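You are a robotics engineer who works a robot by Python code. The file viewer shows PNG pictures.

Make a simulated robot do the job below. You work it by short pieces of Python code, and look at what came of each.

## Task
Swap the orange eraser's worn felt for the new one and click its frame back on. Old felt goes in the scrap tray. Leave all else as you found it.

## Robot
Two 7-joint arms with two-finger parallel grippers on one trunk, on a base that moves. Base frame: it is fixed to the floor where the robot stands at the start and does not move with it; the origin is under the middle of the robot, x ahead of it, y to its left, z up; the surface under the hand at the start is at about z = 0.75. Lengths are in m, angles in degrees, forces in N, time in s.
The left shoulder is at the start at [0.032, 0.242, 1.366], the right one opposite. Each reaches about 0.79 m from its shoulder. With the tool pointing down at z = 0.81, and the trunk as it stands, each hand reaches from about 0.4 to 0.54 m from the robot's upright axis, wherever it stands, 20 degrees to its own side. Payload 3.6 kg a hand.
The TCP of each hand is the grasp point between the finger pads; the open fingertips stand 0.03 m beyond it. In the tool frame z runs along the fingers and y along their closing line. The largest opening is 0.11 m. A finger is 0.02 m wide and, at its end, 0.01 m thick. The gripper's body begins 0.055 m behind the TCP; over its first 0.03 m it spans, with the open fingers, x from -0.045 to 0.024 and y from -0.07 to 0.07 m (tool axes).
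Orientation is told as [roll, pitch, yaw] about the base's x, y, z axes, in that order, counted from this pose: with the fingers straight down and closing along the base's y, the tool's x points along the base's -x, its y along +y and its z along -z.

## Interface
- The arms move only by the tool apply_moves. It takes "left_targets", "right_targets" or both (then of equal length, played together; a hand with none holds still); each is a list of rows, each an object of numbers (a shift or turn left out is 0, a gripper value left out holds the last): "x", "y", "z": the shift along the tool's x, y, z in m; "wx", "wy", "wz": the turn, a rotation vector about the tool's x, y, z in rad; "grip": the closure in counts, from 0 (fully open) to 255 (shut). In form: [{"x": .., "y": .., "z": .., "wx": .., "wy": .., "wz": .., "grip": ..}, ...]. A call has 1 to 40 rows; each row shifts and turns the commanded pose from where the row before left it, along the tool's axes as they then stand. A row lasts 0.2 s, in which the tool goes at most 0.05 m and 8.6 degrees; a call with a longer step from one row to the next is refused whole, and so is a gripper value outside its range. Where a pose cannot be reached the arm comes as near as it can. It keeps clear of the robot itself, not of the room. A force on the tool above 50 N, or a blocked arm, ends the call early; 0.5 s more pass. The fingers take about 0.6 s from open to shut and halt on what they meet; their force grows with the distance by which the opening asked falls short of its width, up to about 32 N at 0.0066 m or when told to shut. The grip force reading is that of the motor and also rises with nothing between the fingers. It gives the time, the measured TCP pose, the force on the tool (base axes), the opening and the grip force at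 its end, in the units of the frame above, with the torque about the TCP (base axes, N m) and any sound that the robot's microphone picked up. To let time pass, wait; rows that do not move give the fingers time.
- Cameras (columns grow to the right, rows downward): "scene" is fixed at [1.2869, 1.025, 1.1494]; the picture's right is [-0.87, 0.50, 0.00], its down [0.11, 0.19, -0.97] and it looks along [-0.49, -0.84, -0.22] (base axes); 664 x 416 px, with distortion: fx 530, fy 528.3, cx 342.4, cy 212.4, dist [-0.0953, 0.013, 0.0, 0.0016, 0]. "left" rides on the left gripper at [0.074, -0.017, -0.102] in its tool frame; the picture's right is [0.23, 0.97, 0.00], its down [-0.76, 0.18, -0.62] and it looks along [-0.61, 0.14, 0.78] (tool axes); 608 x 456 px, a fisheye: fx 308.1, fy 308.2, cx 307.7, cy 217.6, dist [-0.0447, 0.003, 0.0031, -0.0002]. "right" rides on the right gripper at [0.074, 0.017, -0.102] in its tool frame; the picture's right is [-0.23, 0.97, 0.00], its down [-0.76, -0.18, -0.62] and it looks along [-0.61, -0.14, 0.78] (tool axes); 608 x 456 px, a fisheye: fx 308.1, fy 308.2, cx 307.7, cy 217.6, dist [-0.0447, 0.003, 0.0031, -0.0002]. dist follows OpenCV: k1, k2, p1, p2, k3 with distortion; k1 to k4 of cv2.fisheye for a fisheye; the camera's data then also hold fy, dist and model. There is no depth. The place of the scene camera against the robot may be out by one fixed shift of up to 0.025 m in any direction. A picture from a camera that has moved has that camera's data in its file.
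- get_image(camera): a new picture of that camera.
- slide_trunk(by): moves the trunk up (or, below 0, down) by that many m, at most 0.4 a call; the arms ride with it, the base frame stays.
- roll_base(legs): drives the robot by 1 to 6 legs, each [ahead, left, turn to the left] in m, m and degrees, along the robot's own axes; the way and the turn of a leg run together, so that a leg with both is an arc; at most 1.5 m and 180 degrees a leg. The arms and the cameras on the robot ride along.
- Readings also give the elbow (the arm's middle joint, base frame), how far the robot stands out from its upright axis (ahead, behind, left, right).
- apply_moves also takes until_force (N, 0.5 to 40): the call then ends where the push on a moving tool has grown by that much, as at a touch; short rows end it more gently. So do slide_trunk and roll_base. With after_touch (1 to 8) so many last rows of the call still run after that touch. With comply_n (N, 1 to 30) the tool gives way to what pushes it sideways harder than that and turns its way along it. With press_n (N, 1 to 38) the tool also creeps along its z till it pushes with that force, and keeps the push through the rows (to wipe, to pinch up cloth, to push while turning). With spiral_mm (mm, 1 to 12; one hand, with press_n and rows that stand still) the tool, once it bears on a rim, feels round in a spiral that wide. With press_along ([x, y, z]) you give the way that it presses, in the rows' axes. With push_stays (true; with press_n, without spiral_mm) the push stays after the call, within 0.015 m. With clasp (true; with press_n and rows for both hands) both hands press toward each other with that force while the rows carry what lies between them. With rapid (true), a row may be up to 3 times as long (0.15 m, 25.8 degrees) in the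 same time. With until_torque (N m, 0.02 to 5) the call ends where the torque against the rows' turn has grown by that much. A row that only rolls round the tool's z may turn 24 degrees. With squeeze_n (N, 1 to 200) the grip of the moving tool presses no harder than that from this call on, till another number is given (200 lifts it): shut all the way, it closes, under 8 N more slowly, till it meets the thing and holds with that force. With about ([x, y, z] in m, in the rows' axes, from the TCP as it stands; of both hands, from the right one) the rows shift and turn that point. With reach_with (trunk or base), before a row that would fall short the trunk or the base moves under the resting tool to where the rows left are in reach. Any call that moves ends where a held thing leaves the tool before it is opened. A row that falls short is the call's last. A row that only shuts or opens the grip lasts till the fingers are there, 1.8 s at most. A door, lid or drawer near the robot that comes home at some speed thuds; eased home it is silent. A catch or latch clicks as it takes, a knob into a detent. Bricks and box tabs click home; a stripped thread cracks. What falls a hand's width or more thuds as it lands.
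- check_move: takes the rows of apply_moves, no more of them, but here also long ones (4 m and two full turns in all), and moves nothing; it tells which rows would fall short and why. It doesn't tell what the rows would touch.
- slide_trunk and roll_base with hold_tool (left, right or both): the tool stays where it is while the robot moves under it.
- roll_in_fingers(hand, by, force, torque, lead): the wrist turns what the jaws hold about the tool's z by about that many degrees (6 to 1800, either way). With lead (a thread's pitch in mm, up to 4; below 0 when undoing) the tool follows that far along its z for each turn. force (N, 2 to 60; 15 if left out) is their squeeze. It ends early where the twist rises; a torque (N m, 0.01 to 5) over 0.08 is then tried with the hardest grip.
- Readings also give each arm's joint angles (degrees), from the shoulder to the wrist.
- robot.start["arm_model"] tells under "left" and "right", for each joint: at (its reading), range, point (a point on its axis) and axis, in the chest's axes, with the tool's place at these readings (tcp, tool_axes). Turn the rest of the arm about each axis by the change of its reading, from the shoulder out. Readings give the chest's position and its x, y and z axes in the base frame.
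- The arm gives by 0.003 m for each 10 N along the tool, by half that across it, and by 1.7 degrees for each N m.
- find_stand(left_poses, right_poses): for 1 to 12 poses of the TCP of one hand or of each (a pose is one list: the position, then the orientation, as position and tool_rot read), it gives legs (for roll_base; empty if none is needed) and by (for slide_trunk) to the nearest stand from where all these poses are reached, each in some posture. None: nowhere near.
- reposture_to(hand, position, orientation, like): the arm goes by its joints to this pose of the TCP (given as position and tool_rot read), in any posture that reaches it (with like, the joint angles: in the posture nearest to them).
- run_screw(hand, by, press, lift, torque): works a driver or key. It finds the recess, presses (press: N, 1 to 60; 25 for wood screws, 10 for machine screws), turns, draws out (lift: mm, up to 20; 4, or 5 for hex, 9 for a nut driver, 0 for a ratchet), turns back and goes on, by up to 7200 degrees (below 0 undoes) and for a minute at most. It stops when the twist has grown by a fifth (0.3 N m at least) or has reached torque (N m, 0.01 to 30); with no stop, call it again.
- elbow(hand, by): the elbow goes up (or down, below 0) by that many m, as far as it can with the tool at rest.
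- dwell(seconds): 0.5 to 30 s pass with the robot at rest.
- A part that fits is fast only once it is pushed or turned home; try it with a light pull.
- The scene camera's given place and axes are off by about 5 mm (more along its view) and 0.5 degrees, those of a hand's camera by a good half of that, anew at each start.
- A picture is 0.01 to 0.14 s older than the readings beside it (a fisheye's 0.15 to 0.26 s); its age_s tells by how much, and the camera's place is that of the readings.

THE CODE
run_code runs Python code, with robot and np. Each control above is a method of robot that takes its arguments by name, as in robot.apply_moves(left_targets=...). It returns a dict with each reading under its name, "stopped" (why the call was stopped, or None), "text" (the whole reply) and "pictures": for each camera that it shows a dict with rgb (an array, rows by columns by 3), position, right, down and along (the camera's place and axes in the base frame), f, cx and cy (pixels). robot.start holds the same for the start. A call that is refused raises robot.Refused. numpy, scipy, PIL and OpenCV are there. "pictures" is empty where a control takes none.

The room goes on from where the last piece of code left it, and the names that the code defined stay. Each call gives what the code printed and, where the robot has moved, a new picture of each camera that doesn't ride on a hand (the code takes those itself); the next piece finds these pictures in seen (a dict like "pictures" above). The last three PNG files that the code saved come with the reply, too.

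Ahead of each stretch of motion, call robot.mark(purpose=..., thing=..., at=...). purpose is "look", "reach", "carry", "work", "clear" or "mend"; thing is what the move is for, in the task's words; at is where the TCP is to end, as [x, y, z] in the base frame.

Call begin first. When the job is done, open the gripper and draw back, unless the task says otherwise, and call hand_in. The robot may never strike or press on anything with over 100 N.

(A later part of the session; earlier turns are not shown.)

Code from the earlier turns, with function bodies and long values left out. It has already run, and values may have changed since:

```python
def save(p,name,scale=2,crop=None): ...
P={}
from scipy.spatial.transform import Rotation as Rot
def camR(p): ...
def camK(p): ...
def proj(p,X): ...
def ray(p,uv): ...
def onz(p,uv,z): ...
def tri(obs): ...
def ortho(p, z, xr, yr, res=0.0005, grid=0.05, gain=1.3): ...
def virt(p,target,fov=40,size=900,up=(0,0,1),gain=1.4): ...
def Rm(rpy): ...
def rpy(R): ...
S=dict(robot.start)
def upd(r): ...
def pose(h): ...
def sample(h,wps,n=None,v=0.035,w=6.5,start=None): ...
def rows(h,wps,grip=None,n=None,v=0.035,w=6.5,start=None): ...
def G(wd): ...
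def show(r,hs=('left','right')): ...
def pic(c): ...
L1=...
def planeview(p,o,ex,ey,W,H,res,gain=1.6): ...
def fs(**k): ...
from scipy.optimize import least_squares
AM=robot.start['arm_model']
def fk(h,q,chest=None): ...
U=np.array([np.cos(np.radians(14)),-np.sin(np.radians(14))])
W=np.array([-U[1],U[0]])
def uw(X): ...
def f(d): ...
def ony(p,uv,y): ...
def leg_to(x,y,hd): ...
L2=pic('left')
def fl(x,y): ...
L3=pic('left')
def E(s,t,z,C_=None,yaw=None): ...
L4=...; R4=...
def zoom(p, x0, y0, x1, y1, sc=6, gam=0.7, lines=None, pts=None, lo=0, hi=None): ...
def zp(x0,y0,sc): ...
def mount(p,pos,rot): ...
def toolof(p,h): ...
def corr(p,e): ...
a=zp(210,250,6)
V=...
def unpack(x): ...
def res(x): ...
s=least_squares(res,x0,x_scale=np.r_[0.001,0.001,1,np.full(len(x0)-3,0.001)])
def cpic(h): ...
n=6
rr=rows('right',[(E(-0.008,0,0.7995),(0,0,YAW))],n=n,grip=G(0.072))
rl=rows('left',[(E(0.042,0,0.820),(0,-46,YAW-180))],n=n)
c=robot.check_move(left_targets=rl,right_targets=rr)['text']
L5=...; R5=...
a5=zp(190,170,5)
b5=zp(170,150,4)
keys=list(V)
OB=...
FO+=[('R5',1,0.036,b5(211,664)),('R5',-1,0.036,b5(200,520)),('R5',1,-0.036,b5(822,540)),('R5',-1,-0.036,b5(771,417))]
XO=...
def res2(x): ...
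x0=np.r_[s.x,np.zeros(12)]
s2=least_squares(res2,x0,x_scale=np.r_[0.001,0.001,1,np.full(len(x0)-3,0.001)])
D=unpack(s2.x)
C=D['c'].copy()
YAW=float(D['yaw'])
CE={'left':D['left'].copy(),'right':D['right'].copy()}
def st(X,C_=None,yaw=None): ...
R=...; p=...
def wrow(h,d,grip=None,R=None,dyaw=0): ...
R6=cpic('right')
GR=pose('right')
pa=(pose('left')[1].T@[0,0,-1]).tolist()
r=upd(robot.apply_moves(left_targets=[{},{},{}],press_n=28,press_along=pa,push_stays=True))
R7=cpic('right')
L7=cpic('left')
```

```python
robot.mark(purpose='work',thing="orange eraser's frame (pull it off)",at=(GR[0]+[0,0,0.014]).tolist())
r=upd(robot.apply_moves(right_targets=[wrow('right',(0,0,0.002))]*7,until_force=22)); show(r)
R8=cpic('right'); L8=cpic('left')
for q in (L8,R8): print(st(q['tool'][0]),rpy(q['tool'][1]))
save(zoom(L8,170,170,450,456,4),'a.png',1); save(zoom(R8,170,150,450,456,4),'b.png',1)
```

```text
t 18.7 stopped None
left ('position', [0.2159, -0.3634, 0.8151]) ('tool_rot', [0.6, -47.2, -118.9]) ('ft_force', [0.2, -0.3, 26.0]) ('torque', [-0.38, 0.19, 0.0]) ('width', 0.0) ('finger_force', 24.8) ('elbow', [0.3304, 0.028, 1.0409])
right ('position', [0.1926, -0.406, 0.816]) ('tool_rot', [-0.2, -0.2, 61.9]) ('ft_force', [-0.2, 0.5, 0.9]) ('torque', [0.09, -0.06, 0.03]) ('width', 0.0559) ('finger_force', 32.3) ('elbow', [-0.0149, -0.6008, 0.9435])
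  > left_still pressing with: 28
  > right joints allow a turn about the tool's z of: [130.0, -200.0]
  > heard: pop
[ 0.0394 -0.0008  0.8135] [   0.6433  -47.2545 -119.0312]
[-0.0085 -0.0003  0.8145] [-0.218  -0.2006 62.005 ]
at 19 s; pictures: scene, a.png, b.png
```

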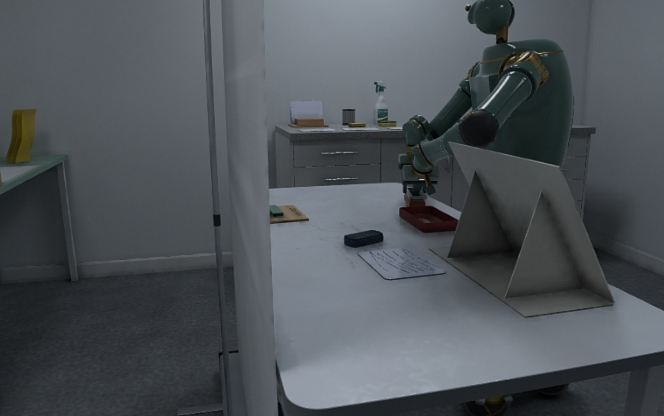

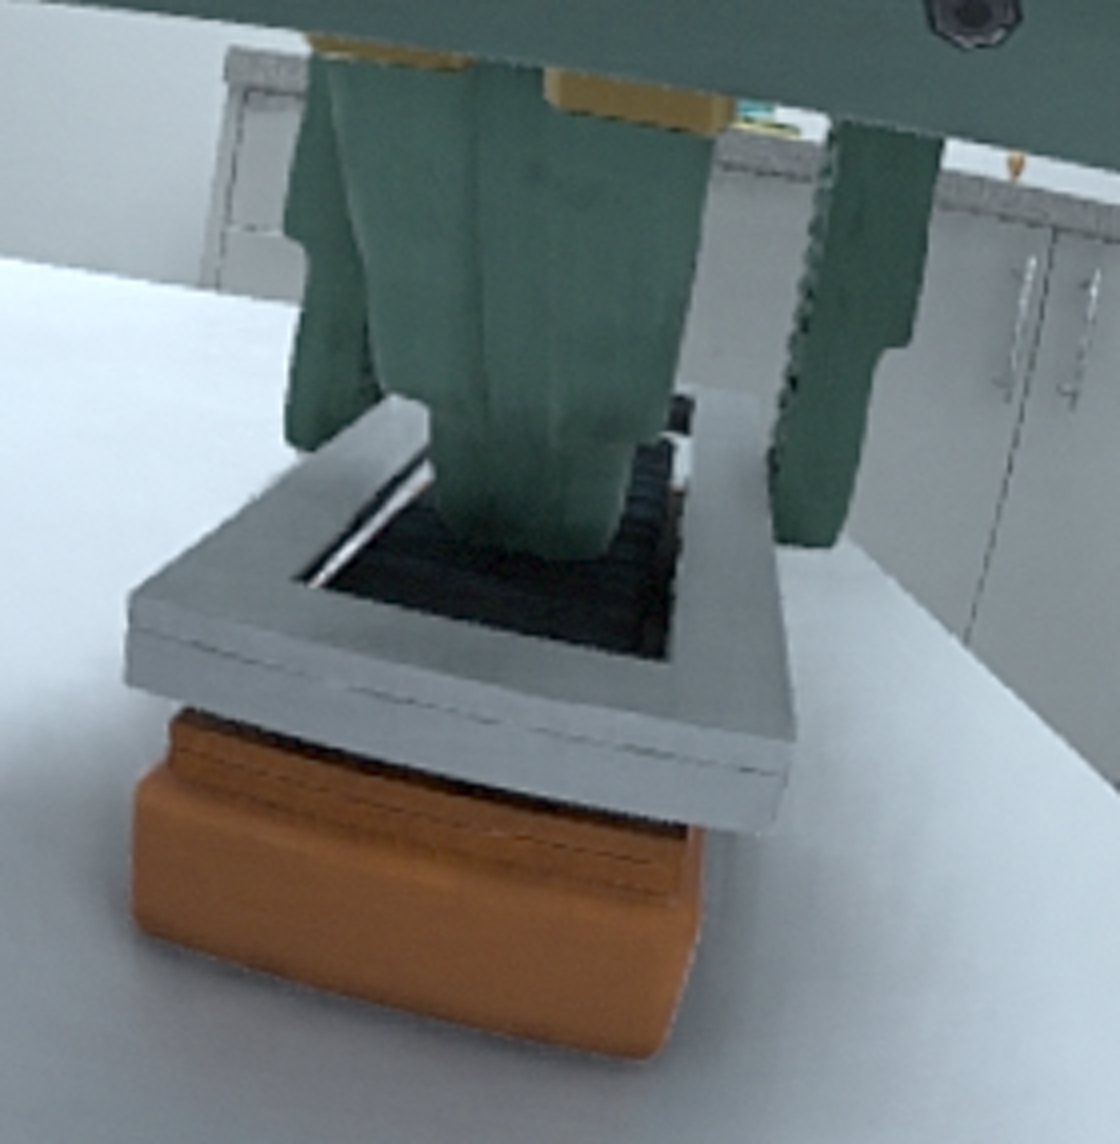

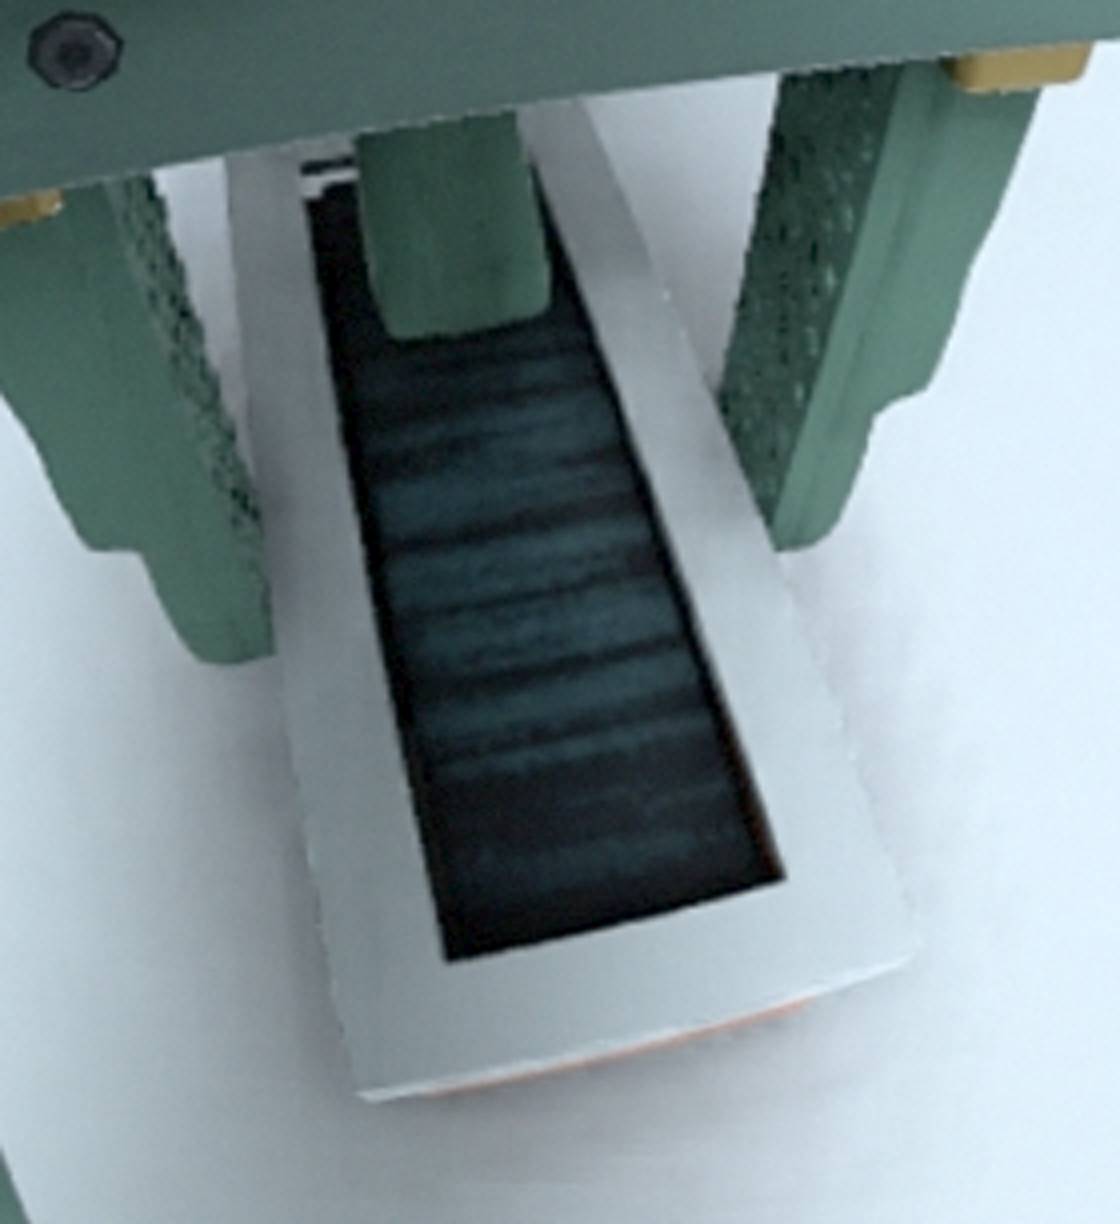

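```python
pl,Rl=pose('left'); pr,Rr=pose('right')
YAW=61.9
l1=[wrow('left',d) for d in [(0,0,0.005),(0,0,0.010),E(0.003,0,0.015)-E(0,0,0),E(0.005,0,0.015)-E(0,0,0)]]
r1=[wrow('right',(0,0,d)) for d in (0,0.0,0.004,0.010)]
pl1=pl+E(0.008,0,0.045)-E(0,0,0); pr1=pr+[0,0,0.014]
n=10
l2=rows('left',[(E(0.03,0,0.868),(0,-32,YAW-180)),(E(0,0,0.850),(0,0,YAW-180))],n=n,start=(pl1,Rl))
for k in l2[3:]: k['grip']=G(0.055)
r2=rows('right',[(E(-0.06,0,0.85),None),(E(-0.22,0.01,0.87),None)],n=n,start=(pr1,Rr))
c=robot.check_move(left_targets=l1+l2,right_targets=r1+r2)['text']; print(c)
if 'fall short' not in c:
    robot.mark(purpose='reach',thing="worn felt (frame held aside in the right hand)",at=E(0,0,0.85).tolist())
    r=upd(robot.apply_moves(left_targets=l1+l2,right_targets=r1+r2)); show(r)
    R9=cpic('right'); L9=cpic('left')
    for q in (L9,R9): print(st(q['tool'][0]),rpy(q['tool'][1]))
    save(zoom(L9,190,190,410,440,5),'a.png',1); save(zoom(R9,170,150,450,456,4),'b.png',1)
```

```text
every row is in reach
t 22.6 stopped None
left ('position', [0.1948, -0.4, 0.8366]) ('tool_rot', [-0.6, 1.3, -118.2]) ('ft_force', [-0.3, 0.7, -0.5]) ('torque', [0.02, -0.02, -0.01]) ('width', 0.0548) ('finger_force', 0.0) ('elbow', [0.3535, -0.1753, 1.1111])
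right ('position', [0.1018, -0.5992, 0.8696]) ('tool_rot', [-0.1, -0.3, 61.5]) ('ft_force', [-0.5, 0.4, -0.5]) ('torque', [-0.02, 0.01, -0.02]) ('width', 0.0559) ('finger_force', 31.8) ('elbow', [-0.1491, -0.7304, 0.9939])
  > left joints allow a turn about the tool's z of: [210.0, -140.0]
  > right joints allow a turn about the tool's z of: [150.0, -200.0]
[-0.0021  0.0001  0.8363] [  -0.7096    1.3028 -118.3239]
[-0.2215  0.0091  0.8683] [-0.1089 -0.1434 61.4816]
at 23 s; pictures: scene, a.png, b.png
```

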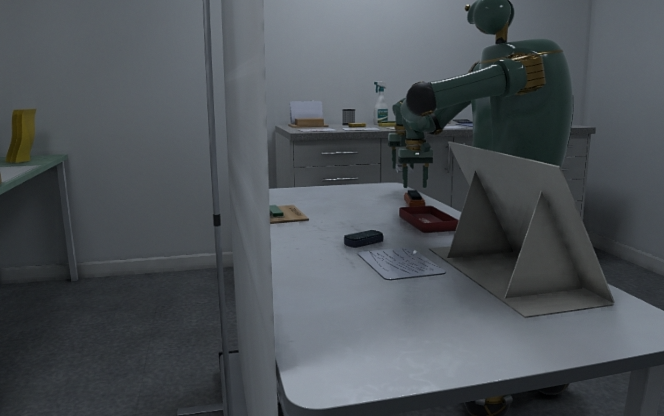

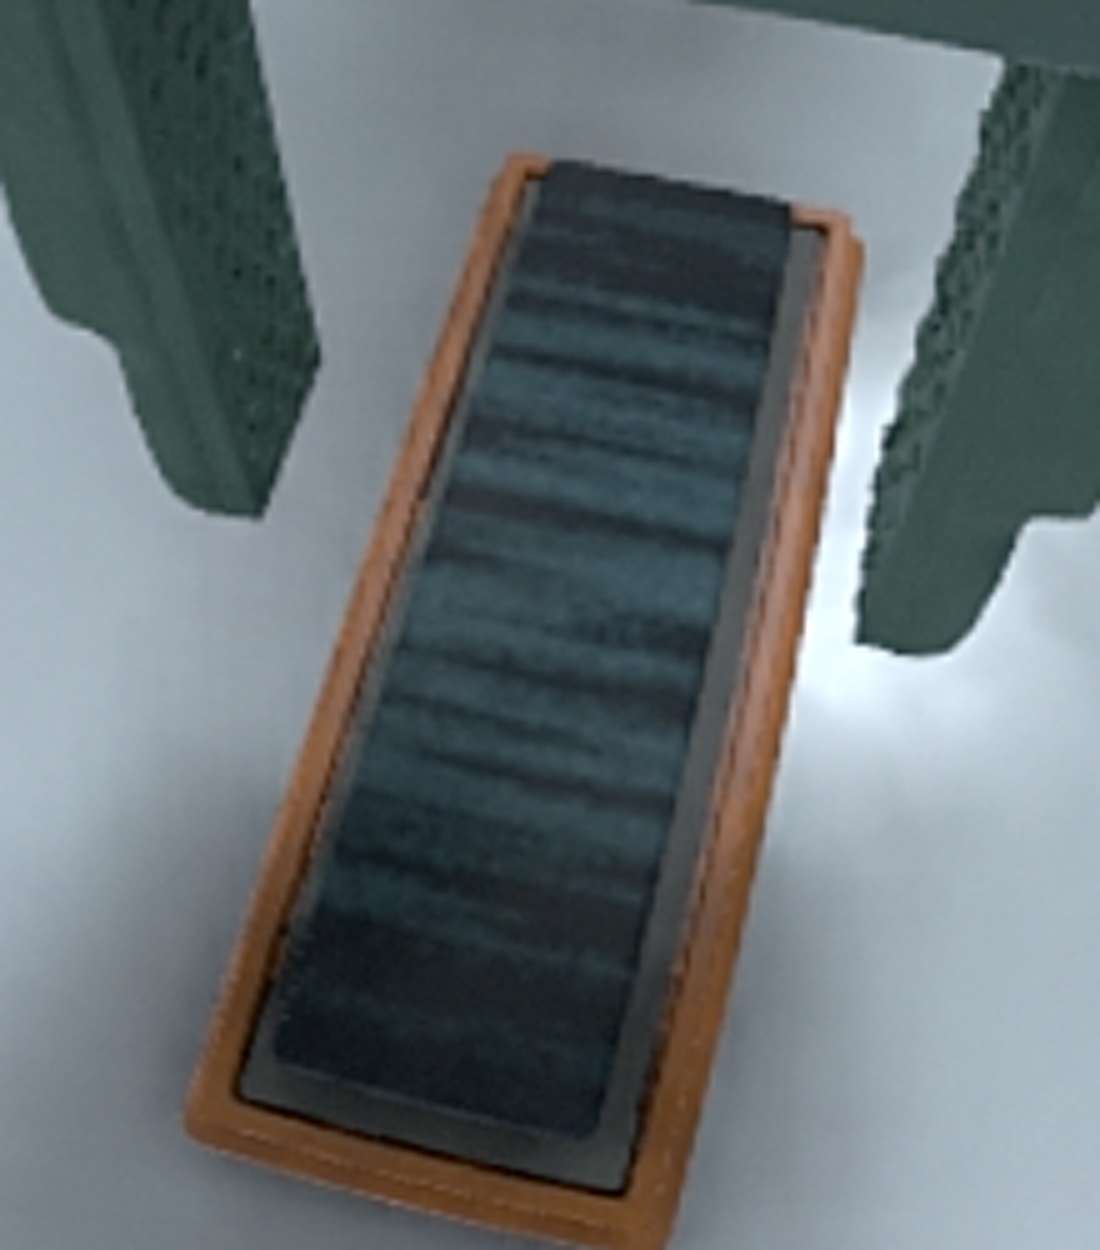

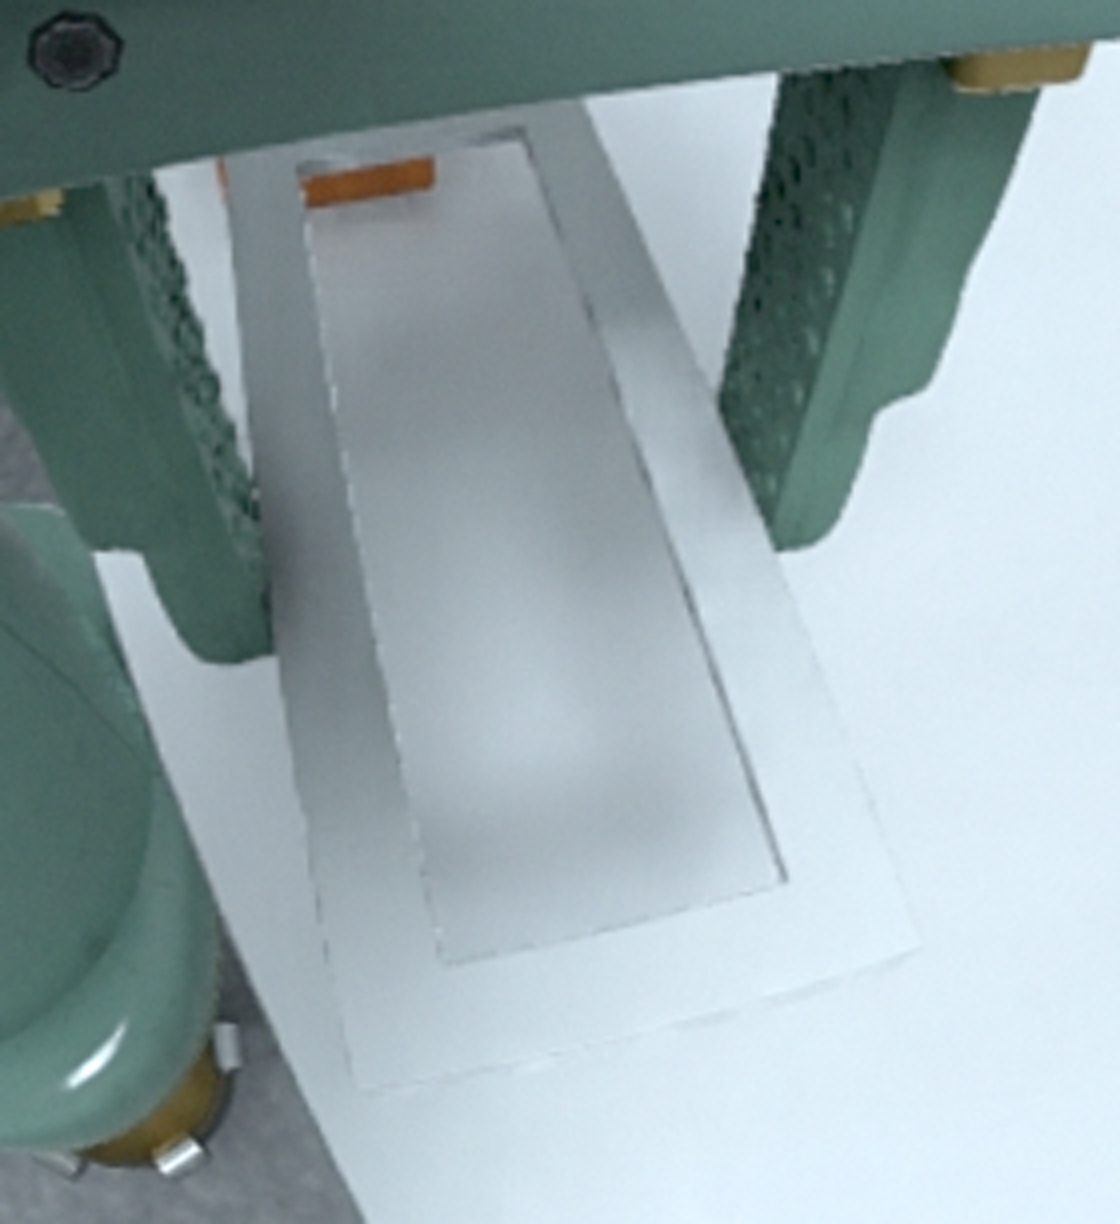

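```python
z9=zp(190,190,5)
rec=onz(L9,[z9(527,170),z9(833,226),z9(628,1199),z9(231,1096)],0.778); print('recess',st(rec),st(rec.mean(0)))
ft=onz(L9,[z9(553,159),z9(794,204),z9(596,1140),z9(268,1056)],0.7875); print('felt',st(ft),st(ft.mean(0)))
ctr=(rec.mean(0)+ft.mean(0))/2
tgt=np.r_[ctr[:2],0.8078]; print(tgt)
if np.linalg.norm(tgt[:2]-C)<0.003:
    robot.mark(purpose='reach',thing='worn felt',at=tgt.tolist())
    r=upd(robot.apply_moves(left_targets=rows('left',[(tgt,(0,0,YAW-180))],n=4,grip=G(0.046)))); show(r,['left'])
    L10=cpic('left'); print(st(L10['tool'][0]),rpy(L10['tool'][1]))
    save(zoom(L10,190,170,410,440,5),'a.png',1)
```

```text
recess [[-0.0639  0.0193  0.778 ]
 [-0.0639 -0.0223  0.778 ]
 [ 0.0603 -0.0203  0.778 ]
 [ 0.0597  0.0207  0.778 ]] [-0.002  -0.0007  0.778 ]
felt [[-0.0588  0.0146  0.7875]
 [-0.0586 -0.0164  0.7875]
 [ 0.0553 -0.0156  0.7875]
 [ 0.0549  0.0164  0.7875]] [-0.0018 -0.0003  0.7875]
[ 0.1955 -0.4009  0.8078]
t 23.8 stopped None
left ('position', [0.1969, -0.399, 0.8081]) ('tool_rot', [0.0, 0.1, -118.2]) ('ft_force', [0.2, -0.2, 0.4]) ('torque', [0.02, 0.02, 0.01]) ('width', 0.0459) ('finger_force', 0.0) ('elbow', [0.346, -0.1696, 1.0876])
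  > left joints allow a turn about the tool's z of: [210.0, -130.0]
[-0.0026  0.0002  0.8074] [  -0.0594    0.1898 -118.3241]
at 24 s; pictures: scene, a.png
```

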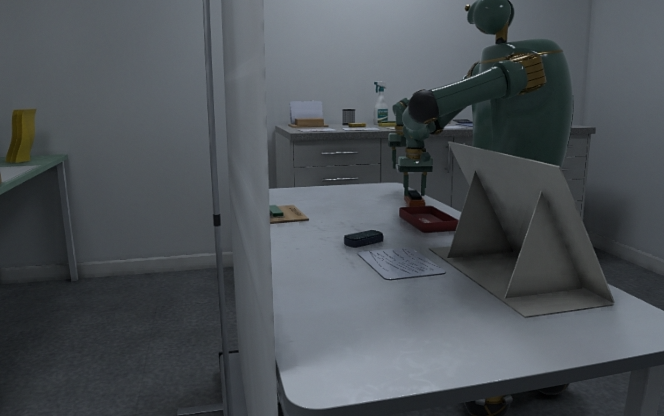

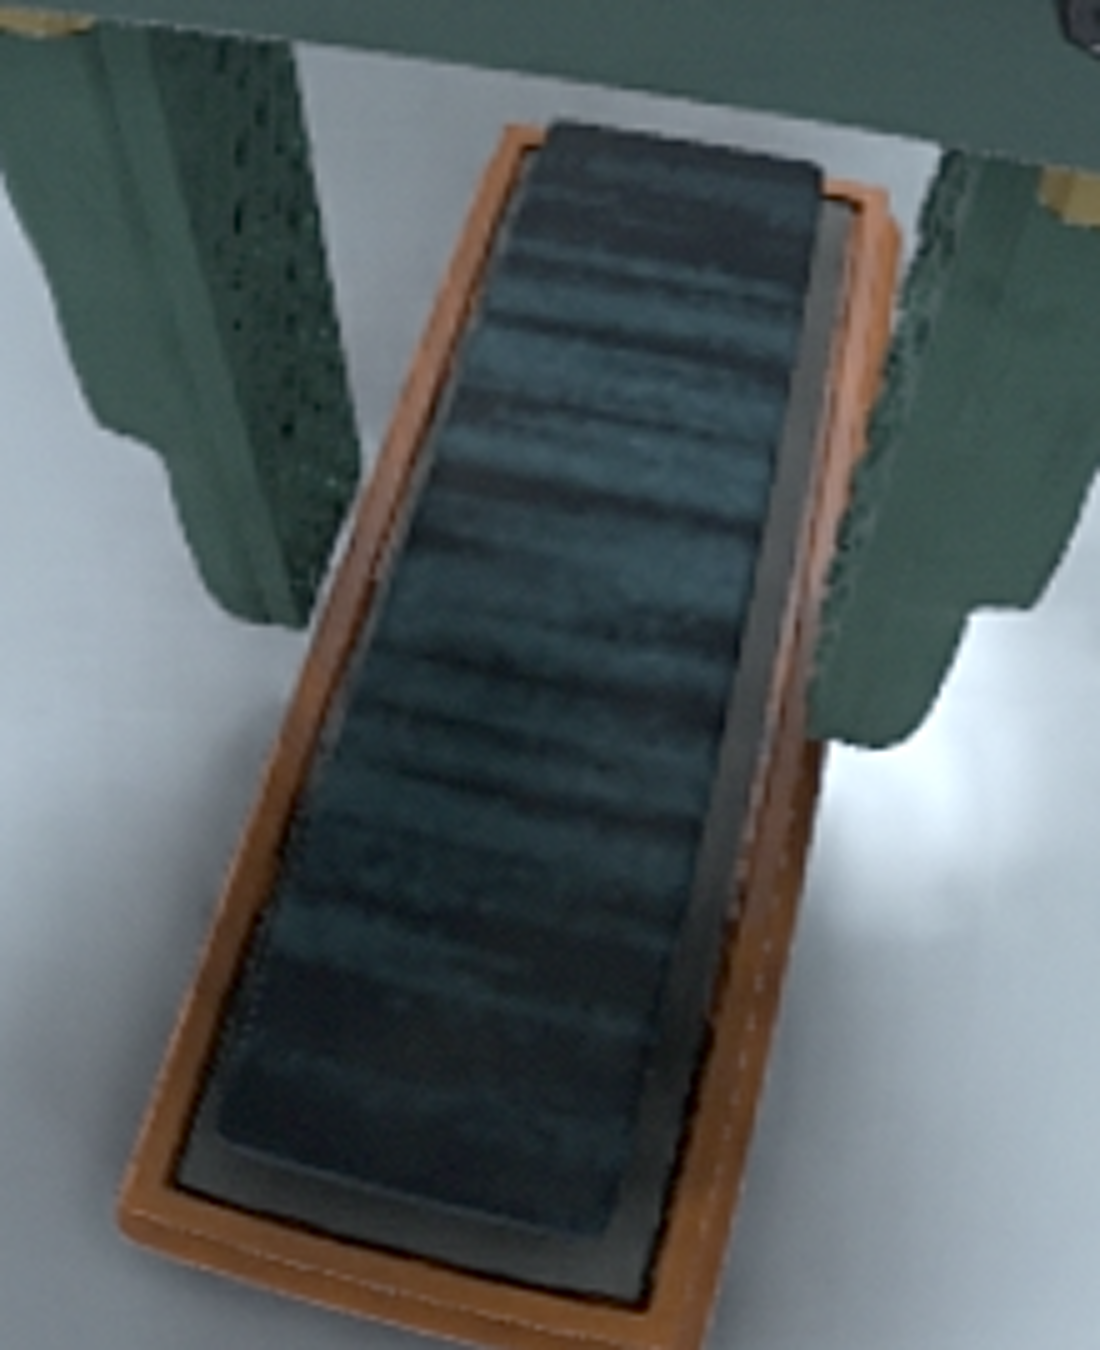

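```python
robot.mark(purpose='carry',thing='worn felt',at=[float(tgt[0]),float(tgt[1]),0.84])
r=upd(robot.apply_moves(left_targets=[{'grip':255}],squeeze_n=16)); show(r,['left'])
L11=cpic('left'); print(st(L11['tool'][0]),rpy(L11['tool'][1]))
save(zoom(L11,190,170,410,456,4),'a.png',1)
if 0.026<S['left_width']<0.034:
    r=upd(robot.apply_moves(left_targets=[wrow('left',(0,0,d)) for d in (0.004,0.012,0.016)])); show(r,['left'])
    L12=cpic('left'); print(st(L12['tool'][0]),rpy(L12['tool'][1]))
    save(zoom(L12,190,170,410,456,4),'b.png',1)
e=onz(corr(L3,CE['left']),[fl(186,524),fl(549,560),fl(524,773),fl(94,677)],0.779); print(e,e.mean(0),uw(e)); TR=e.mean(0)
```

```text
t 24.8 stopped None
left ('position', [0.1973, -0.4005, 0.8066]) ('tool_rot', [-0.1, 0.1, -118.2]) ('ft_force', [0.0, -0.2, 1.2]) ('torque', [0.02, -0.02, 0.01]) ('width', 0.0317) ('finger_force', 14.6) ('elbow', [0.3462, -0.1728, 1.0922])
  > left_mean force: [0.06, 0.19, -0.15]
  > right_mean force: [-0.21, 0.03, -0.19]
  > left joints allow a turn about the tool's z of: [210.0, -130.0]
[-0.0021  0.001   0.8081] [  -0.1782    0.154  -118.2365]
t 25.8 stopped None
left ('position', [0.1952, -0.4, 0.8395]) ('tool_rot', [0.0, 0.1, -118.2]) ('ft_force', [-0.1, -0.8, -0.4]) ('torque', [0.0, -0.01, 0.01]) ('width', 0.0317) ('finger_force', 14.3) ('elbow', [0.3508, -0.1712, 1.11])
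  > left joints allow a turn about the tool's z of: [210.0, -130.0]
[-0.0027  0.0006  0.8381] [  -0.1366    0.2616 -118.1972]
[[ 0.4091 -0.081   0.779 ]
 [ 0.3538 -0.2735  0.779 ]
 [ 0.2509 -0.2438  0.779 ]
 [ 0.3051 -0.0542  0.779 ]] [ 0.3297 -0.1631  0.779 ] [[ 0.417  0.02 ]
 [ 0.409 -0.18 ]
 [ 0.302 -0.176]
 [ 0.309  0.021]]
at 26 s; pictures: scene, a.png, b.png
```

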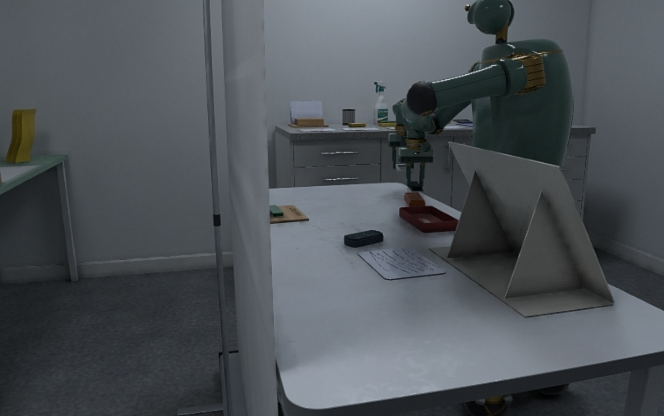

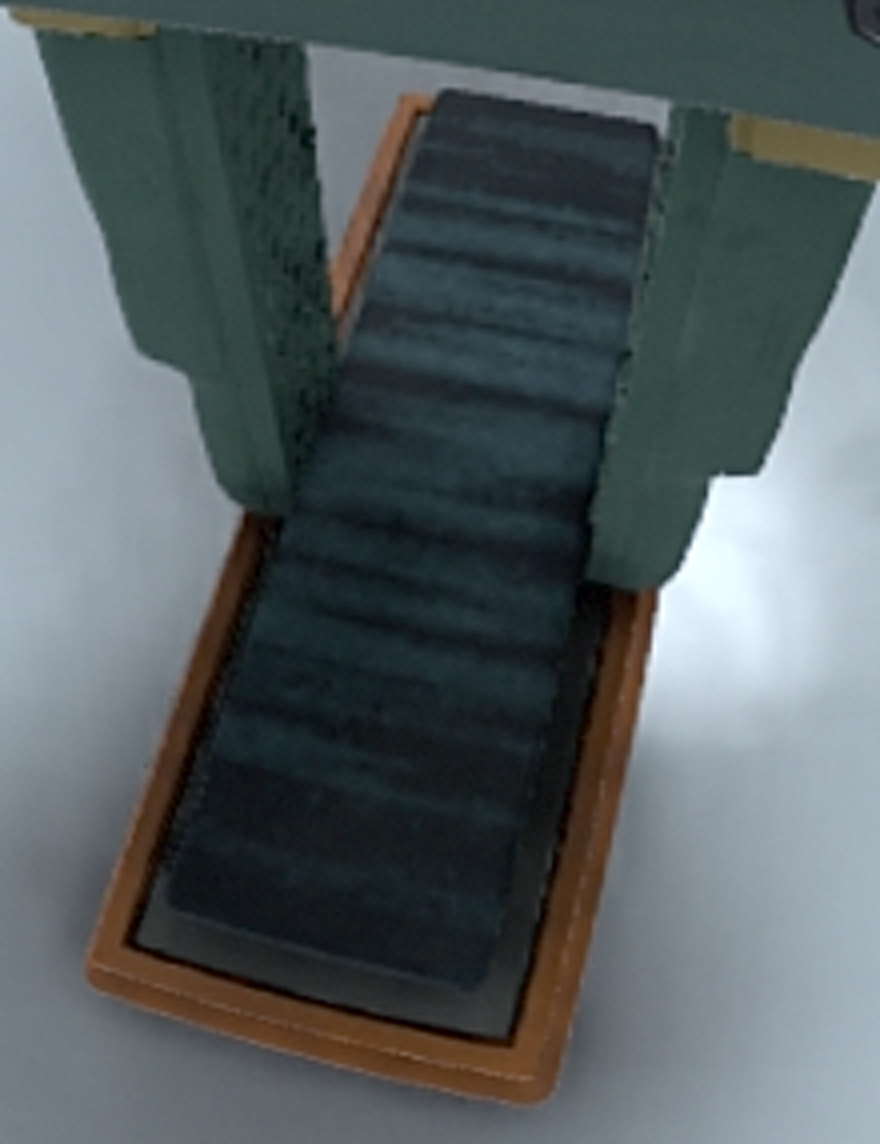

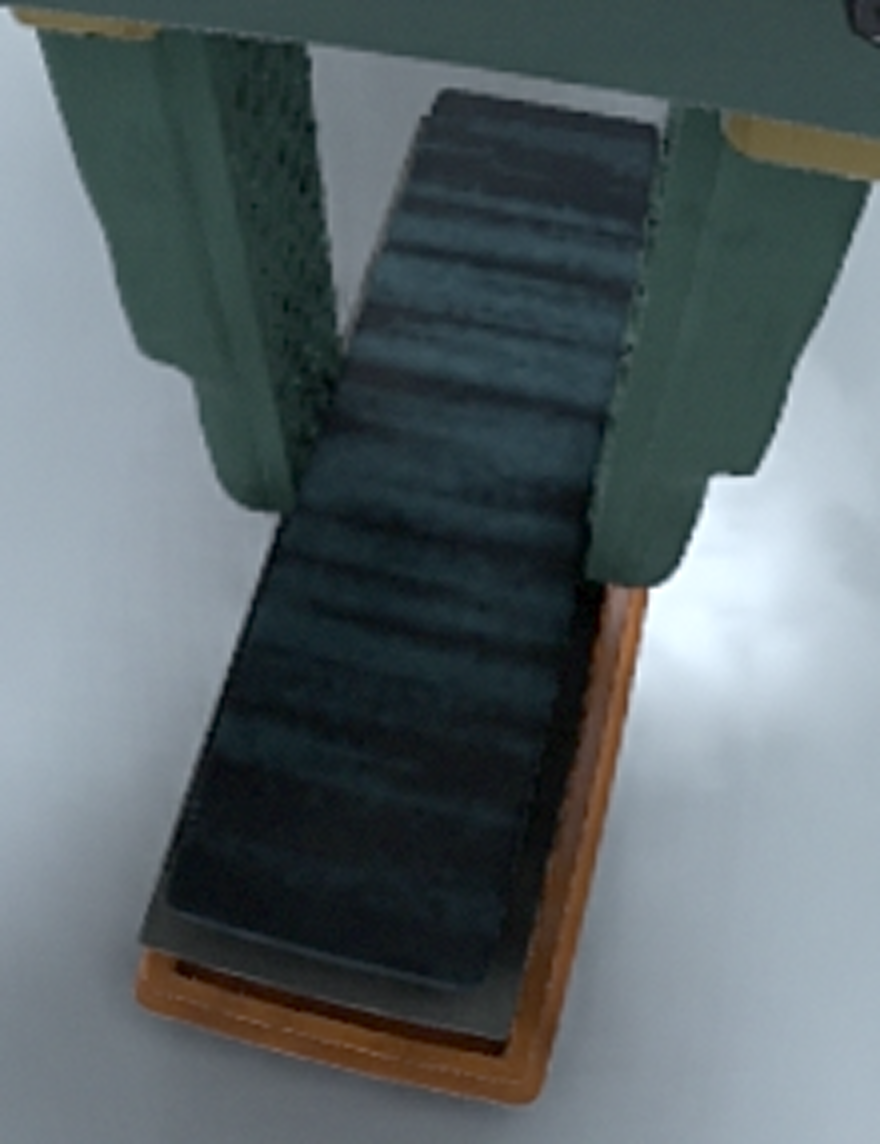

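```python
T=np.array([0.326,-0.176,0.798])
rw=rows('left',[((0.27,-0.28,0.85),(0,0,-111)),((0.324,-0.181,0.83),(0,0,-106)),(T,(0,0,-105.8))],n=10)
c=robot.check_move(left_targets=rw)['text']; print(c)
if 'fall short' not in c:
    robot.mark(purpose='carry',thing='old felt to the scrap tray',at=[0.326,-0.176,0.79])
    r=upd(robot.apply_moves(left_targets=rw)); show(r,['left'])
    if not r['stopped']:
        r=upd(robot.apply_moves(left_targets=[wrow('left',(0,0,-0.003))]*5,until_force=3)); show(r,['left'])
    L13=cpic('left'); print(L13['tool'][0]); save(zoom(L13,0,100,608,456,2),'a.png',1)
```

```text
every row is in reach
t 28.3 stopped None
left ('position', [0.327, -0.1756, 0.7996]) ('tool_rot', [0.1, 0.0, -105.7]) ('ft_force', [-0.5, -0.2, -0.1]) ('torque', [-0.02, -0.01, 0.03]) ('width', 0.0317) ('finger_force', 14.8) ('elbow', [0.3366, 0.0797, 1.1235])
  > left joints allow a turn about the tool's z of: [180.0, -150.0]
t 29.8 stopped stopped in row 5 (left hand): the force on the tool changed by as much as was asked; the commanded pose now lies on the row's line, as far along as the tool got
left ('position', [0.3285, -0.1767, 0.7898]) ('tool_rot', [0.1, 0.0, -105.7]) ('ft_force', [0.5, -0.3, 0.7]) ('torque', [-0.02, -0.04, 0.0]) ('width', 0.0317) ('finger_force', 14.2) ('elbow', [0.3412, 0.0757, 1.118])
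  > left joints allow a turn about the tool's z of: [180.0, -160.0]
  > stopped in row 5 (left hand): the force on the tool changed by as much as was asked; the commanded pose now lies on the row's line, as far along as the tool got
[ 0.328  -0.1772  0.7889]
at 30 s; pictures: scene, a.png
```

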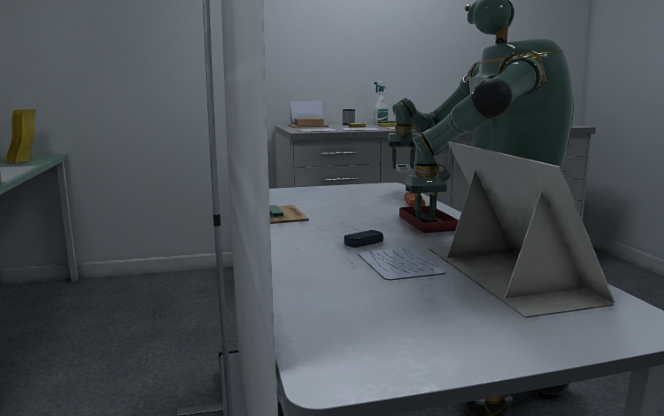

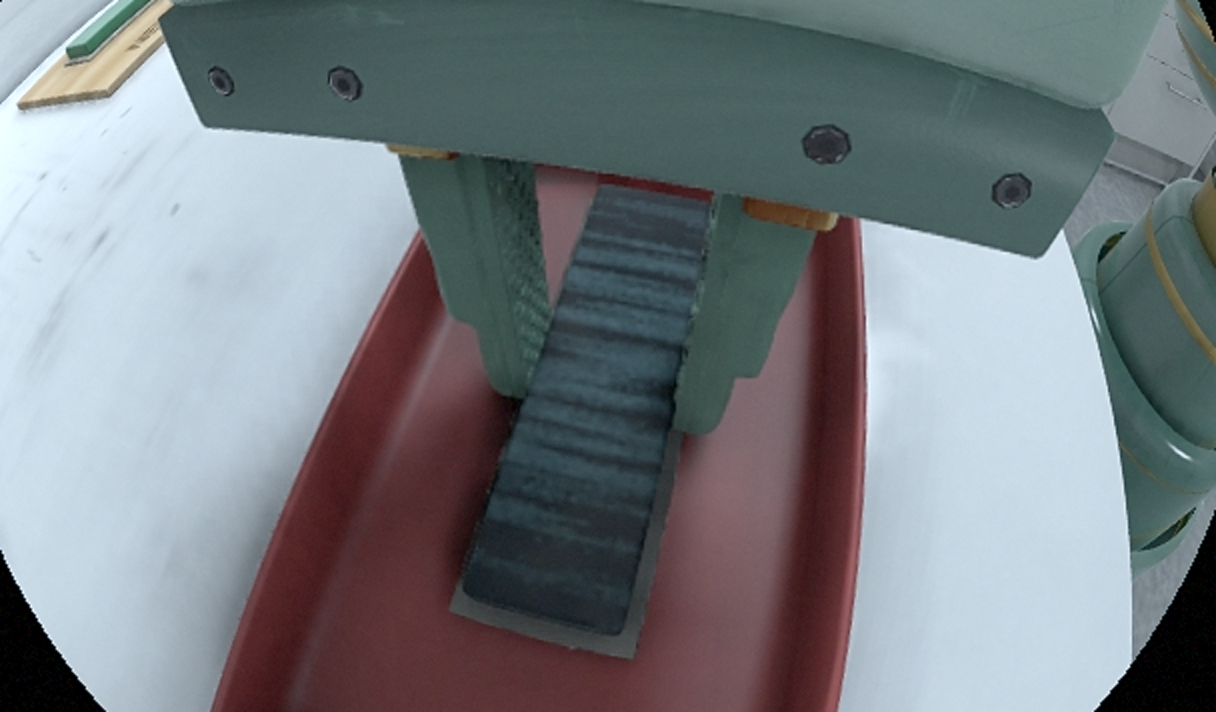

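```python
L2c=corr(L2,CE['left']); L1c=corr(L1,CE['left']); R4c=corr(R4,CE['right']); L4c=corr(L4,CE['left'])
ax=np.array(S['robot x, y, heading'][:2])
for cam,pp in [(L4c,[(1030,500),(1037,595),(1048,635),(1075,685),(1120,725),(1150,745),(1118,775),(1108,797),(1075,815),(1048,852),(1030,872),(995,882),(965,908)]),(R4c,[(40,540),(70,720),(138,760),(205,790),(322,830)])]:
    for q in pp:
        v=ray(cam,fl(*q))[0]; t=(ax-cam['position'][:2])@v[:2]/(v[:2]@v[:2]); X=cam['position']+t*v; print(q,'r %.3f z %.3f'%(np.linalg.norm(X[:2]-ax),X[2]))
print(tri([(L2c,fl(768,556)),(R4c,fl(1147,419))]))
print(tri([(L2c,fl(719,490)),(R4c,fl(1146,331)),(L1c,fl(1189,655))]))
e=onz(L2c,[fl(618,488),fl(718,490),fl(721,503),fl(619,502)],0.770); print(e,e.mean(0),uw(e.mean(0)),np.degrees(np.arctan2(*(e[0]+e[3]-e[1]-e[2])[[1,0]])))
NF=e.mean(0)
def chest_at(x,y,hd):
    x0,y0,h0=S['robot x, y, heading']; Rz=Rot.from_euler('z',hd-h0,degrees=True).as_matrix()
    return Rz@(np.array(S['chest position'])-[x0,y0,0])+[x,y,0],Rz@np.array(S['chest axes']).T
for u_,w_,hd in [(0,-0.28,-55),(0,-0.28,-65),(0.02,-0.30,-55),(0.02,-0.30,-65),(0.03,-0.3,-50),(0.04,-0.3,-45),(0.04,-0.3,-55),(0.0,-0.32,-60)]:
    xy=u_*U+w_*W; cp,cR=chest_at(*xy,hd); sh=cp+cR@np.array(AM['left']['point'][1])
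    print(u_,w_,hd,xy,'dist',np.linalg.norm(sh-np.r_[NF[:2],0.79+0.19]).round(3))
q=np.array(S['left_joint angles'],float)
for j4 in (2,10,20,30,40,50):
    q[3]=j4; pts=fk('left',q)[2]; print(j4,np.linalg.norm(pts[5]-pts[1]).round(3))
e=onz(R9,[zp(170,150,4)(*q) for q in [(60,505),(150,700),(210,900),(215,1000),(180,1080),(100,1135),(0,1145)]],0.2); 
hd=np.radians(S['robot x, y, heading'][2]); print((e[:,:2]-ax)@np.array([[np.cos(hd),-np.sin(hd)],[np.sin(hd),np.cos(hd)]]))
e=onz(R9,[zp(170,150,4)(*q) for q in [(240,1050),(195,1165),(70,1170)]],0.07); print((e[:,:2]-ax)@np.array([[np.cos(hd),-np.sin(hd)],[np.sin(hd),np.cos(hd)]]))
save(zoom(R9,0,0,608,456,2),'a.png',1)
```

```text
(1030, 500) r 0.172 z 0.890
(1037, 595) r 0.157 z 0.840
(1048, 635) r 0.144 z 0.819
(1075, 685) r 0.117 z 0.793
(1120, 725) r 0.078 z 0.775
(1150, 745) r 0.053 z 0.768
(1118, 775) r 0.066 z 0.745
(1108, 797) r 0.066 z 0.730
(1075, 815) r 0.083 z 0.713
(1048, 852) r 0.089 z 0.684
(1030, 872) r 0.094 z 0.667
(995, 882) r 0.114 z 0.654
(965, 908) r 0.125 z 0.629
(40, 540) r 0.113 z 0.768
(70, 720) r 0.028 z 0.670
(138, 760) r 0.024 z 0.589
(205, 790) r 0.023 z 0.491
(322, 830) r 0.022 z 0.230
(array([ 0.5738, -0.5577,  0.7538]), [array([ 0.6, -0.8]), array([-1.1,  0.3])])
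(array([ 0.6797, -0.5371,  0.7748]), [array([2. , 0.6]), array([-2.8,  0.7]), array([ 0.5, -2.3])])
[[ 0.7058 -0.4263  0.77  ]
 [ 0.6833 -0.5434  0.77  ]
 [ 0.6577 -0.5358  0.77  ]
 [ 0.6787 -0.4196  0.77  ]] [ 0.6814 -0.4813  0.77  ] [[ 0.778 -0.302]] 79.4520814363415
0 -0.28 -55 [-0.0677 -0.2717] dist 0.62
0 -0.28 -65 [-0.0677 -0.2717] dist 0.593
0.02 -0.3 -55 [-0.0532 -0.2959] dist 0.597
0.02 -0.3 -65 [-0.0532 -0.2959] dist 0.571
0.03 -0.3 -50 [-0.0435 -0.2983] dist 0.603
0.04 -0.3 -45 [-0.0338 -0.3008] dist 0.611
0.04 -0.3 -55 [-0.0338 -0.3008] dist 0.578
0.0 -0.32 -60 [-0.0774 -0.3105] dist 0.598
2 0.601
10 0.603
20 0.601
30 0.595
40 0.584
50 0.569
[[ 0.1013  0.2436]
 [ 0.1679  0.0718]
 [ 0.1969 -0.0763]
 [ 0.1921 -0.144 ]
 [ 0.1625 -0.1954]
 [ 0.1052 -0.2298]
 [ 0.0353 -0.236 ]]
[[ 0.1768 -0.1619]
 [ 0.1306 -0.2485]
 [ 0.0345 -0.2491]]
at 30 s; pictures: a.png
```

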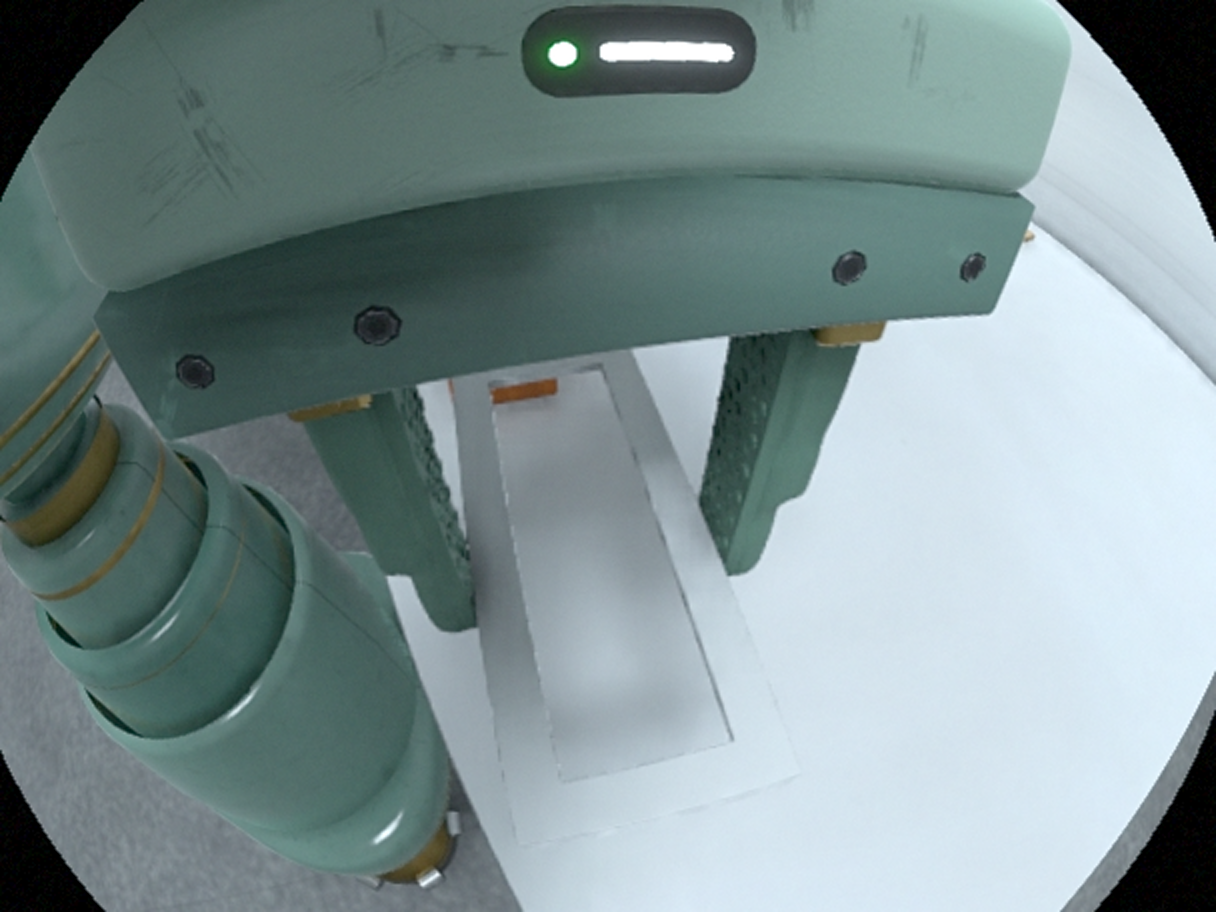

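```python
pl=pose('left')[0]
robot.mark(purpose='clear',thing='old felt in the scrap tray',at=[float(pl[0]),float(pl[1])-0.01,0.87])
rw=[{'grip':G(0.052)}]+rows('left',[(pl+[0,0,0.04],None),(pl+[0.02,-0.015,0.08],None)],n=4)
r=upd(robot.apply_moves(left_targets=rw)); show(r,['left'])
L14=cpic('left'); save(zoom(L14,0,100,608,456,2),'a.png',1)
if not r['stopped'] and S['left_position'][2]>0.86:
    xy=0.035*U-0.30*W; lg=leg_to(*xy,-62); print(lg)
    robot.mark(purpose='reach',thing='new felt',at=[0.68,-0.481,0.83])
    r=upd(robot.roll_base(legs=[lg])); show(r); print(r['robot x, y, heading'],uw(np.array(r['robot x, y, heading'])))
    L15=cpic('left'); save(zoom(L15,0,0,608,456,2),'b.png',1)
    rw=rows('left',[((0.62,-0.481,0.85),(0,0,-106)),((0.68,-0.481,0.825),(0,0,-100.5))])
    rw2=rw+[{'z':0.035}]
    print(robot.check_move(left_targets=rw2)['text'])
```

```text
t 31.5 stopped None
left ('position', [0.3474, -0.1932, 0.8695]) ('tool_rot', [0.0, 0.0, -105.7]) ('ft_force', [0.2, -0.9, 0.1]) ('torque', [0.0, 0.0, 0.0]) ('width', 0.0516) ('finger_force', 0.1) ('elbow', [0.3415, 0.0822, 1.1515])
  > left joints allow a turn about the tool's z of: [180.0, -160.0]
[0.10404390400563852, 0.011474096395007061, -31.8]
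t 33.5 stopped None
left ('position', [0.3806, -0.5114, 0.8687]) ('tool_rot', [0.0, 0.0, -137.6]) ('ft_force', [0.2, 0.2, -0.5]) ('torque', [0.01, 0.0, 0.01]) ('width', 0.0516) ('finger_force', 0.1) ('elbow', [0.5215, -0.2766, 1.1516])
right ('position', [-0.0428, -0.7263, 0.8683]) ('tool_rot', [-0.1, -0.2, 29.7]) ('ft_force', [0.2, 0.3, 0.4]) ('torque', [0.01, 0.0, 0.05]) ('width', 0.0559) ('finger_force', 32.4) ('elbow', [-0.3273, -0.7069, 0.9932])
[-0.0339, -0.302, -62.0] [[ 0.04  -0.301]]
every row is in reach
at 33 s; pictures: scene, a.png, b.png
```

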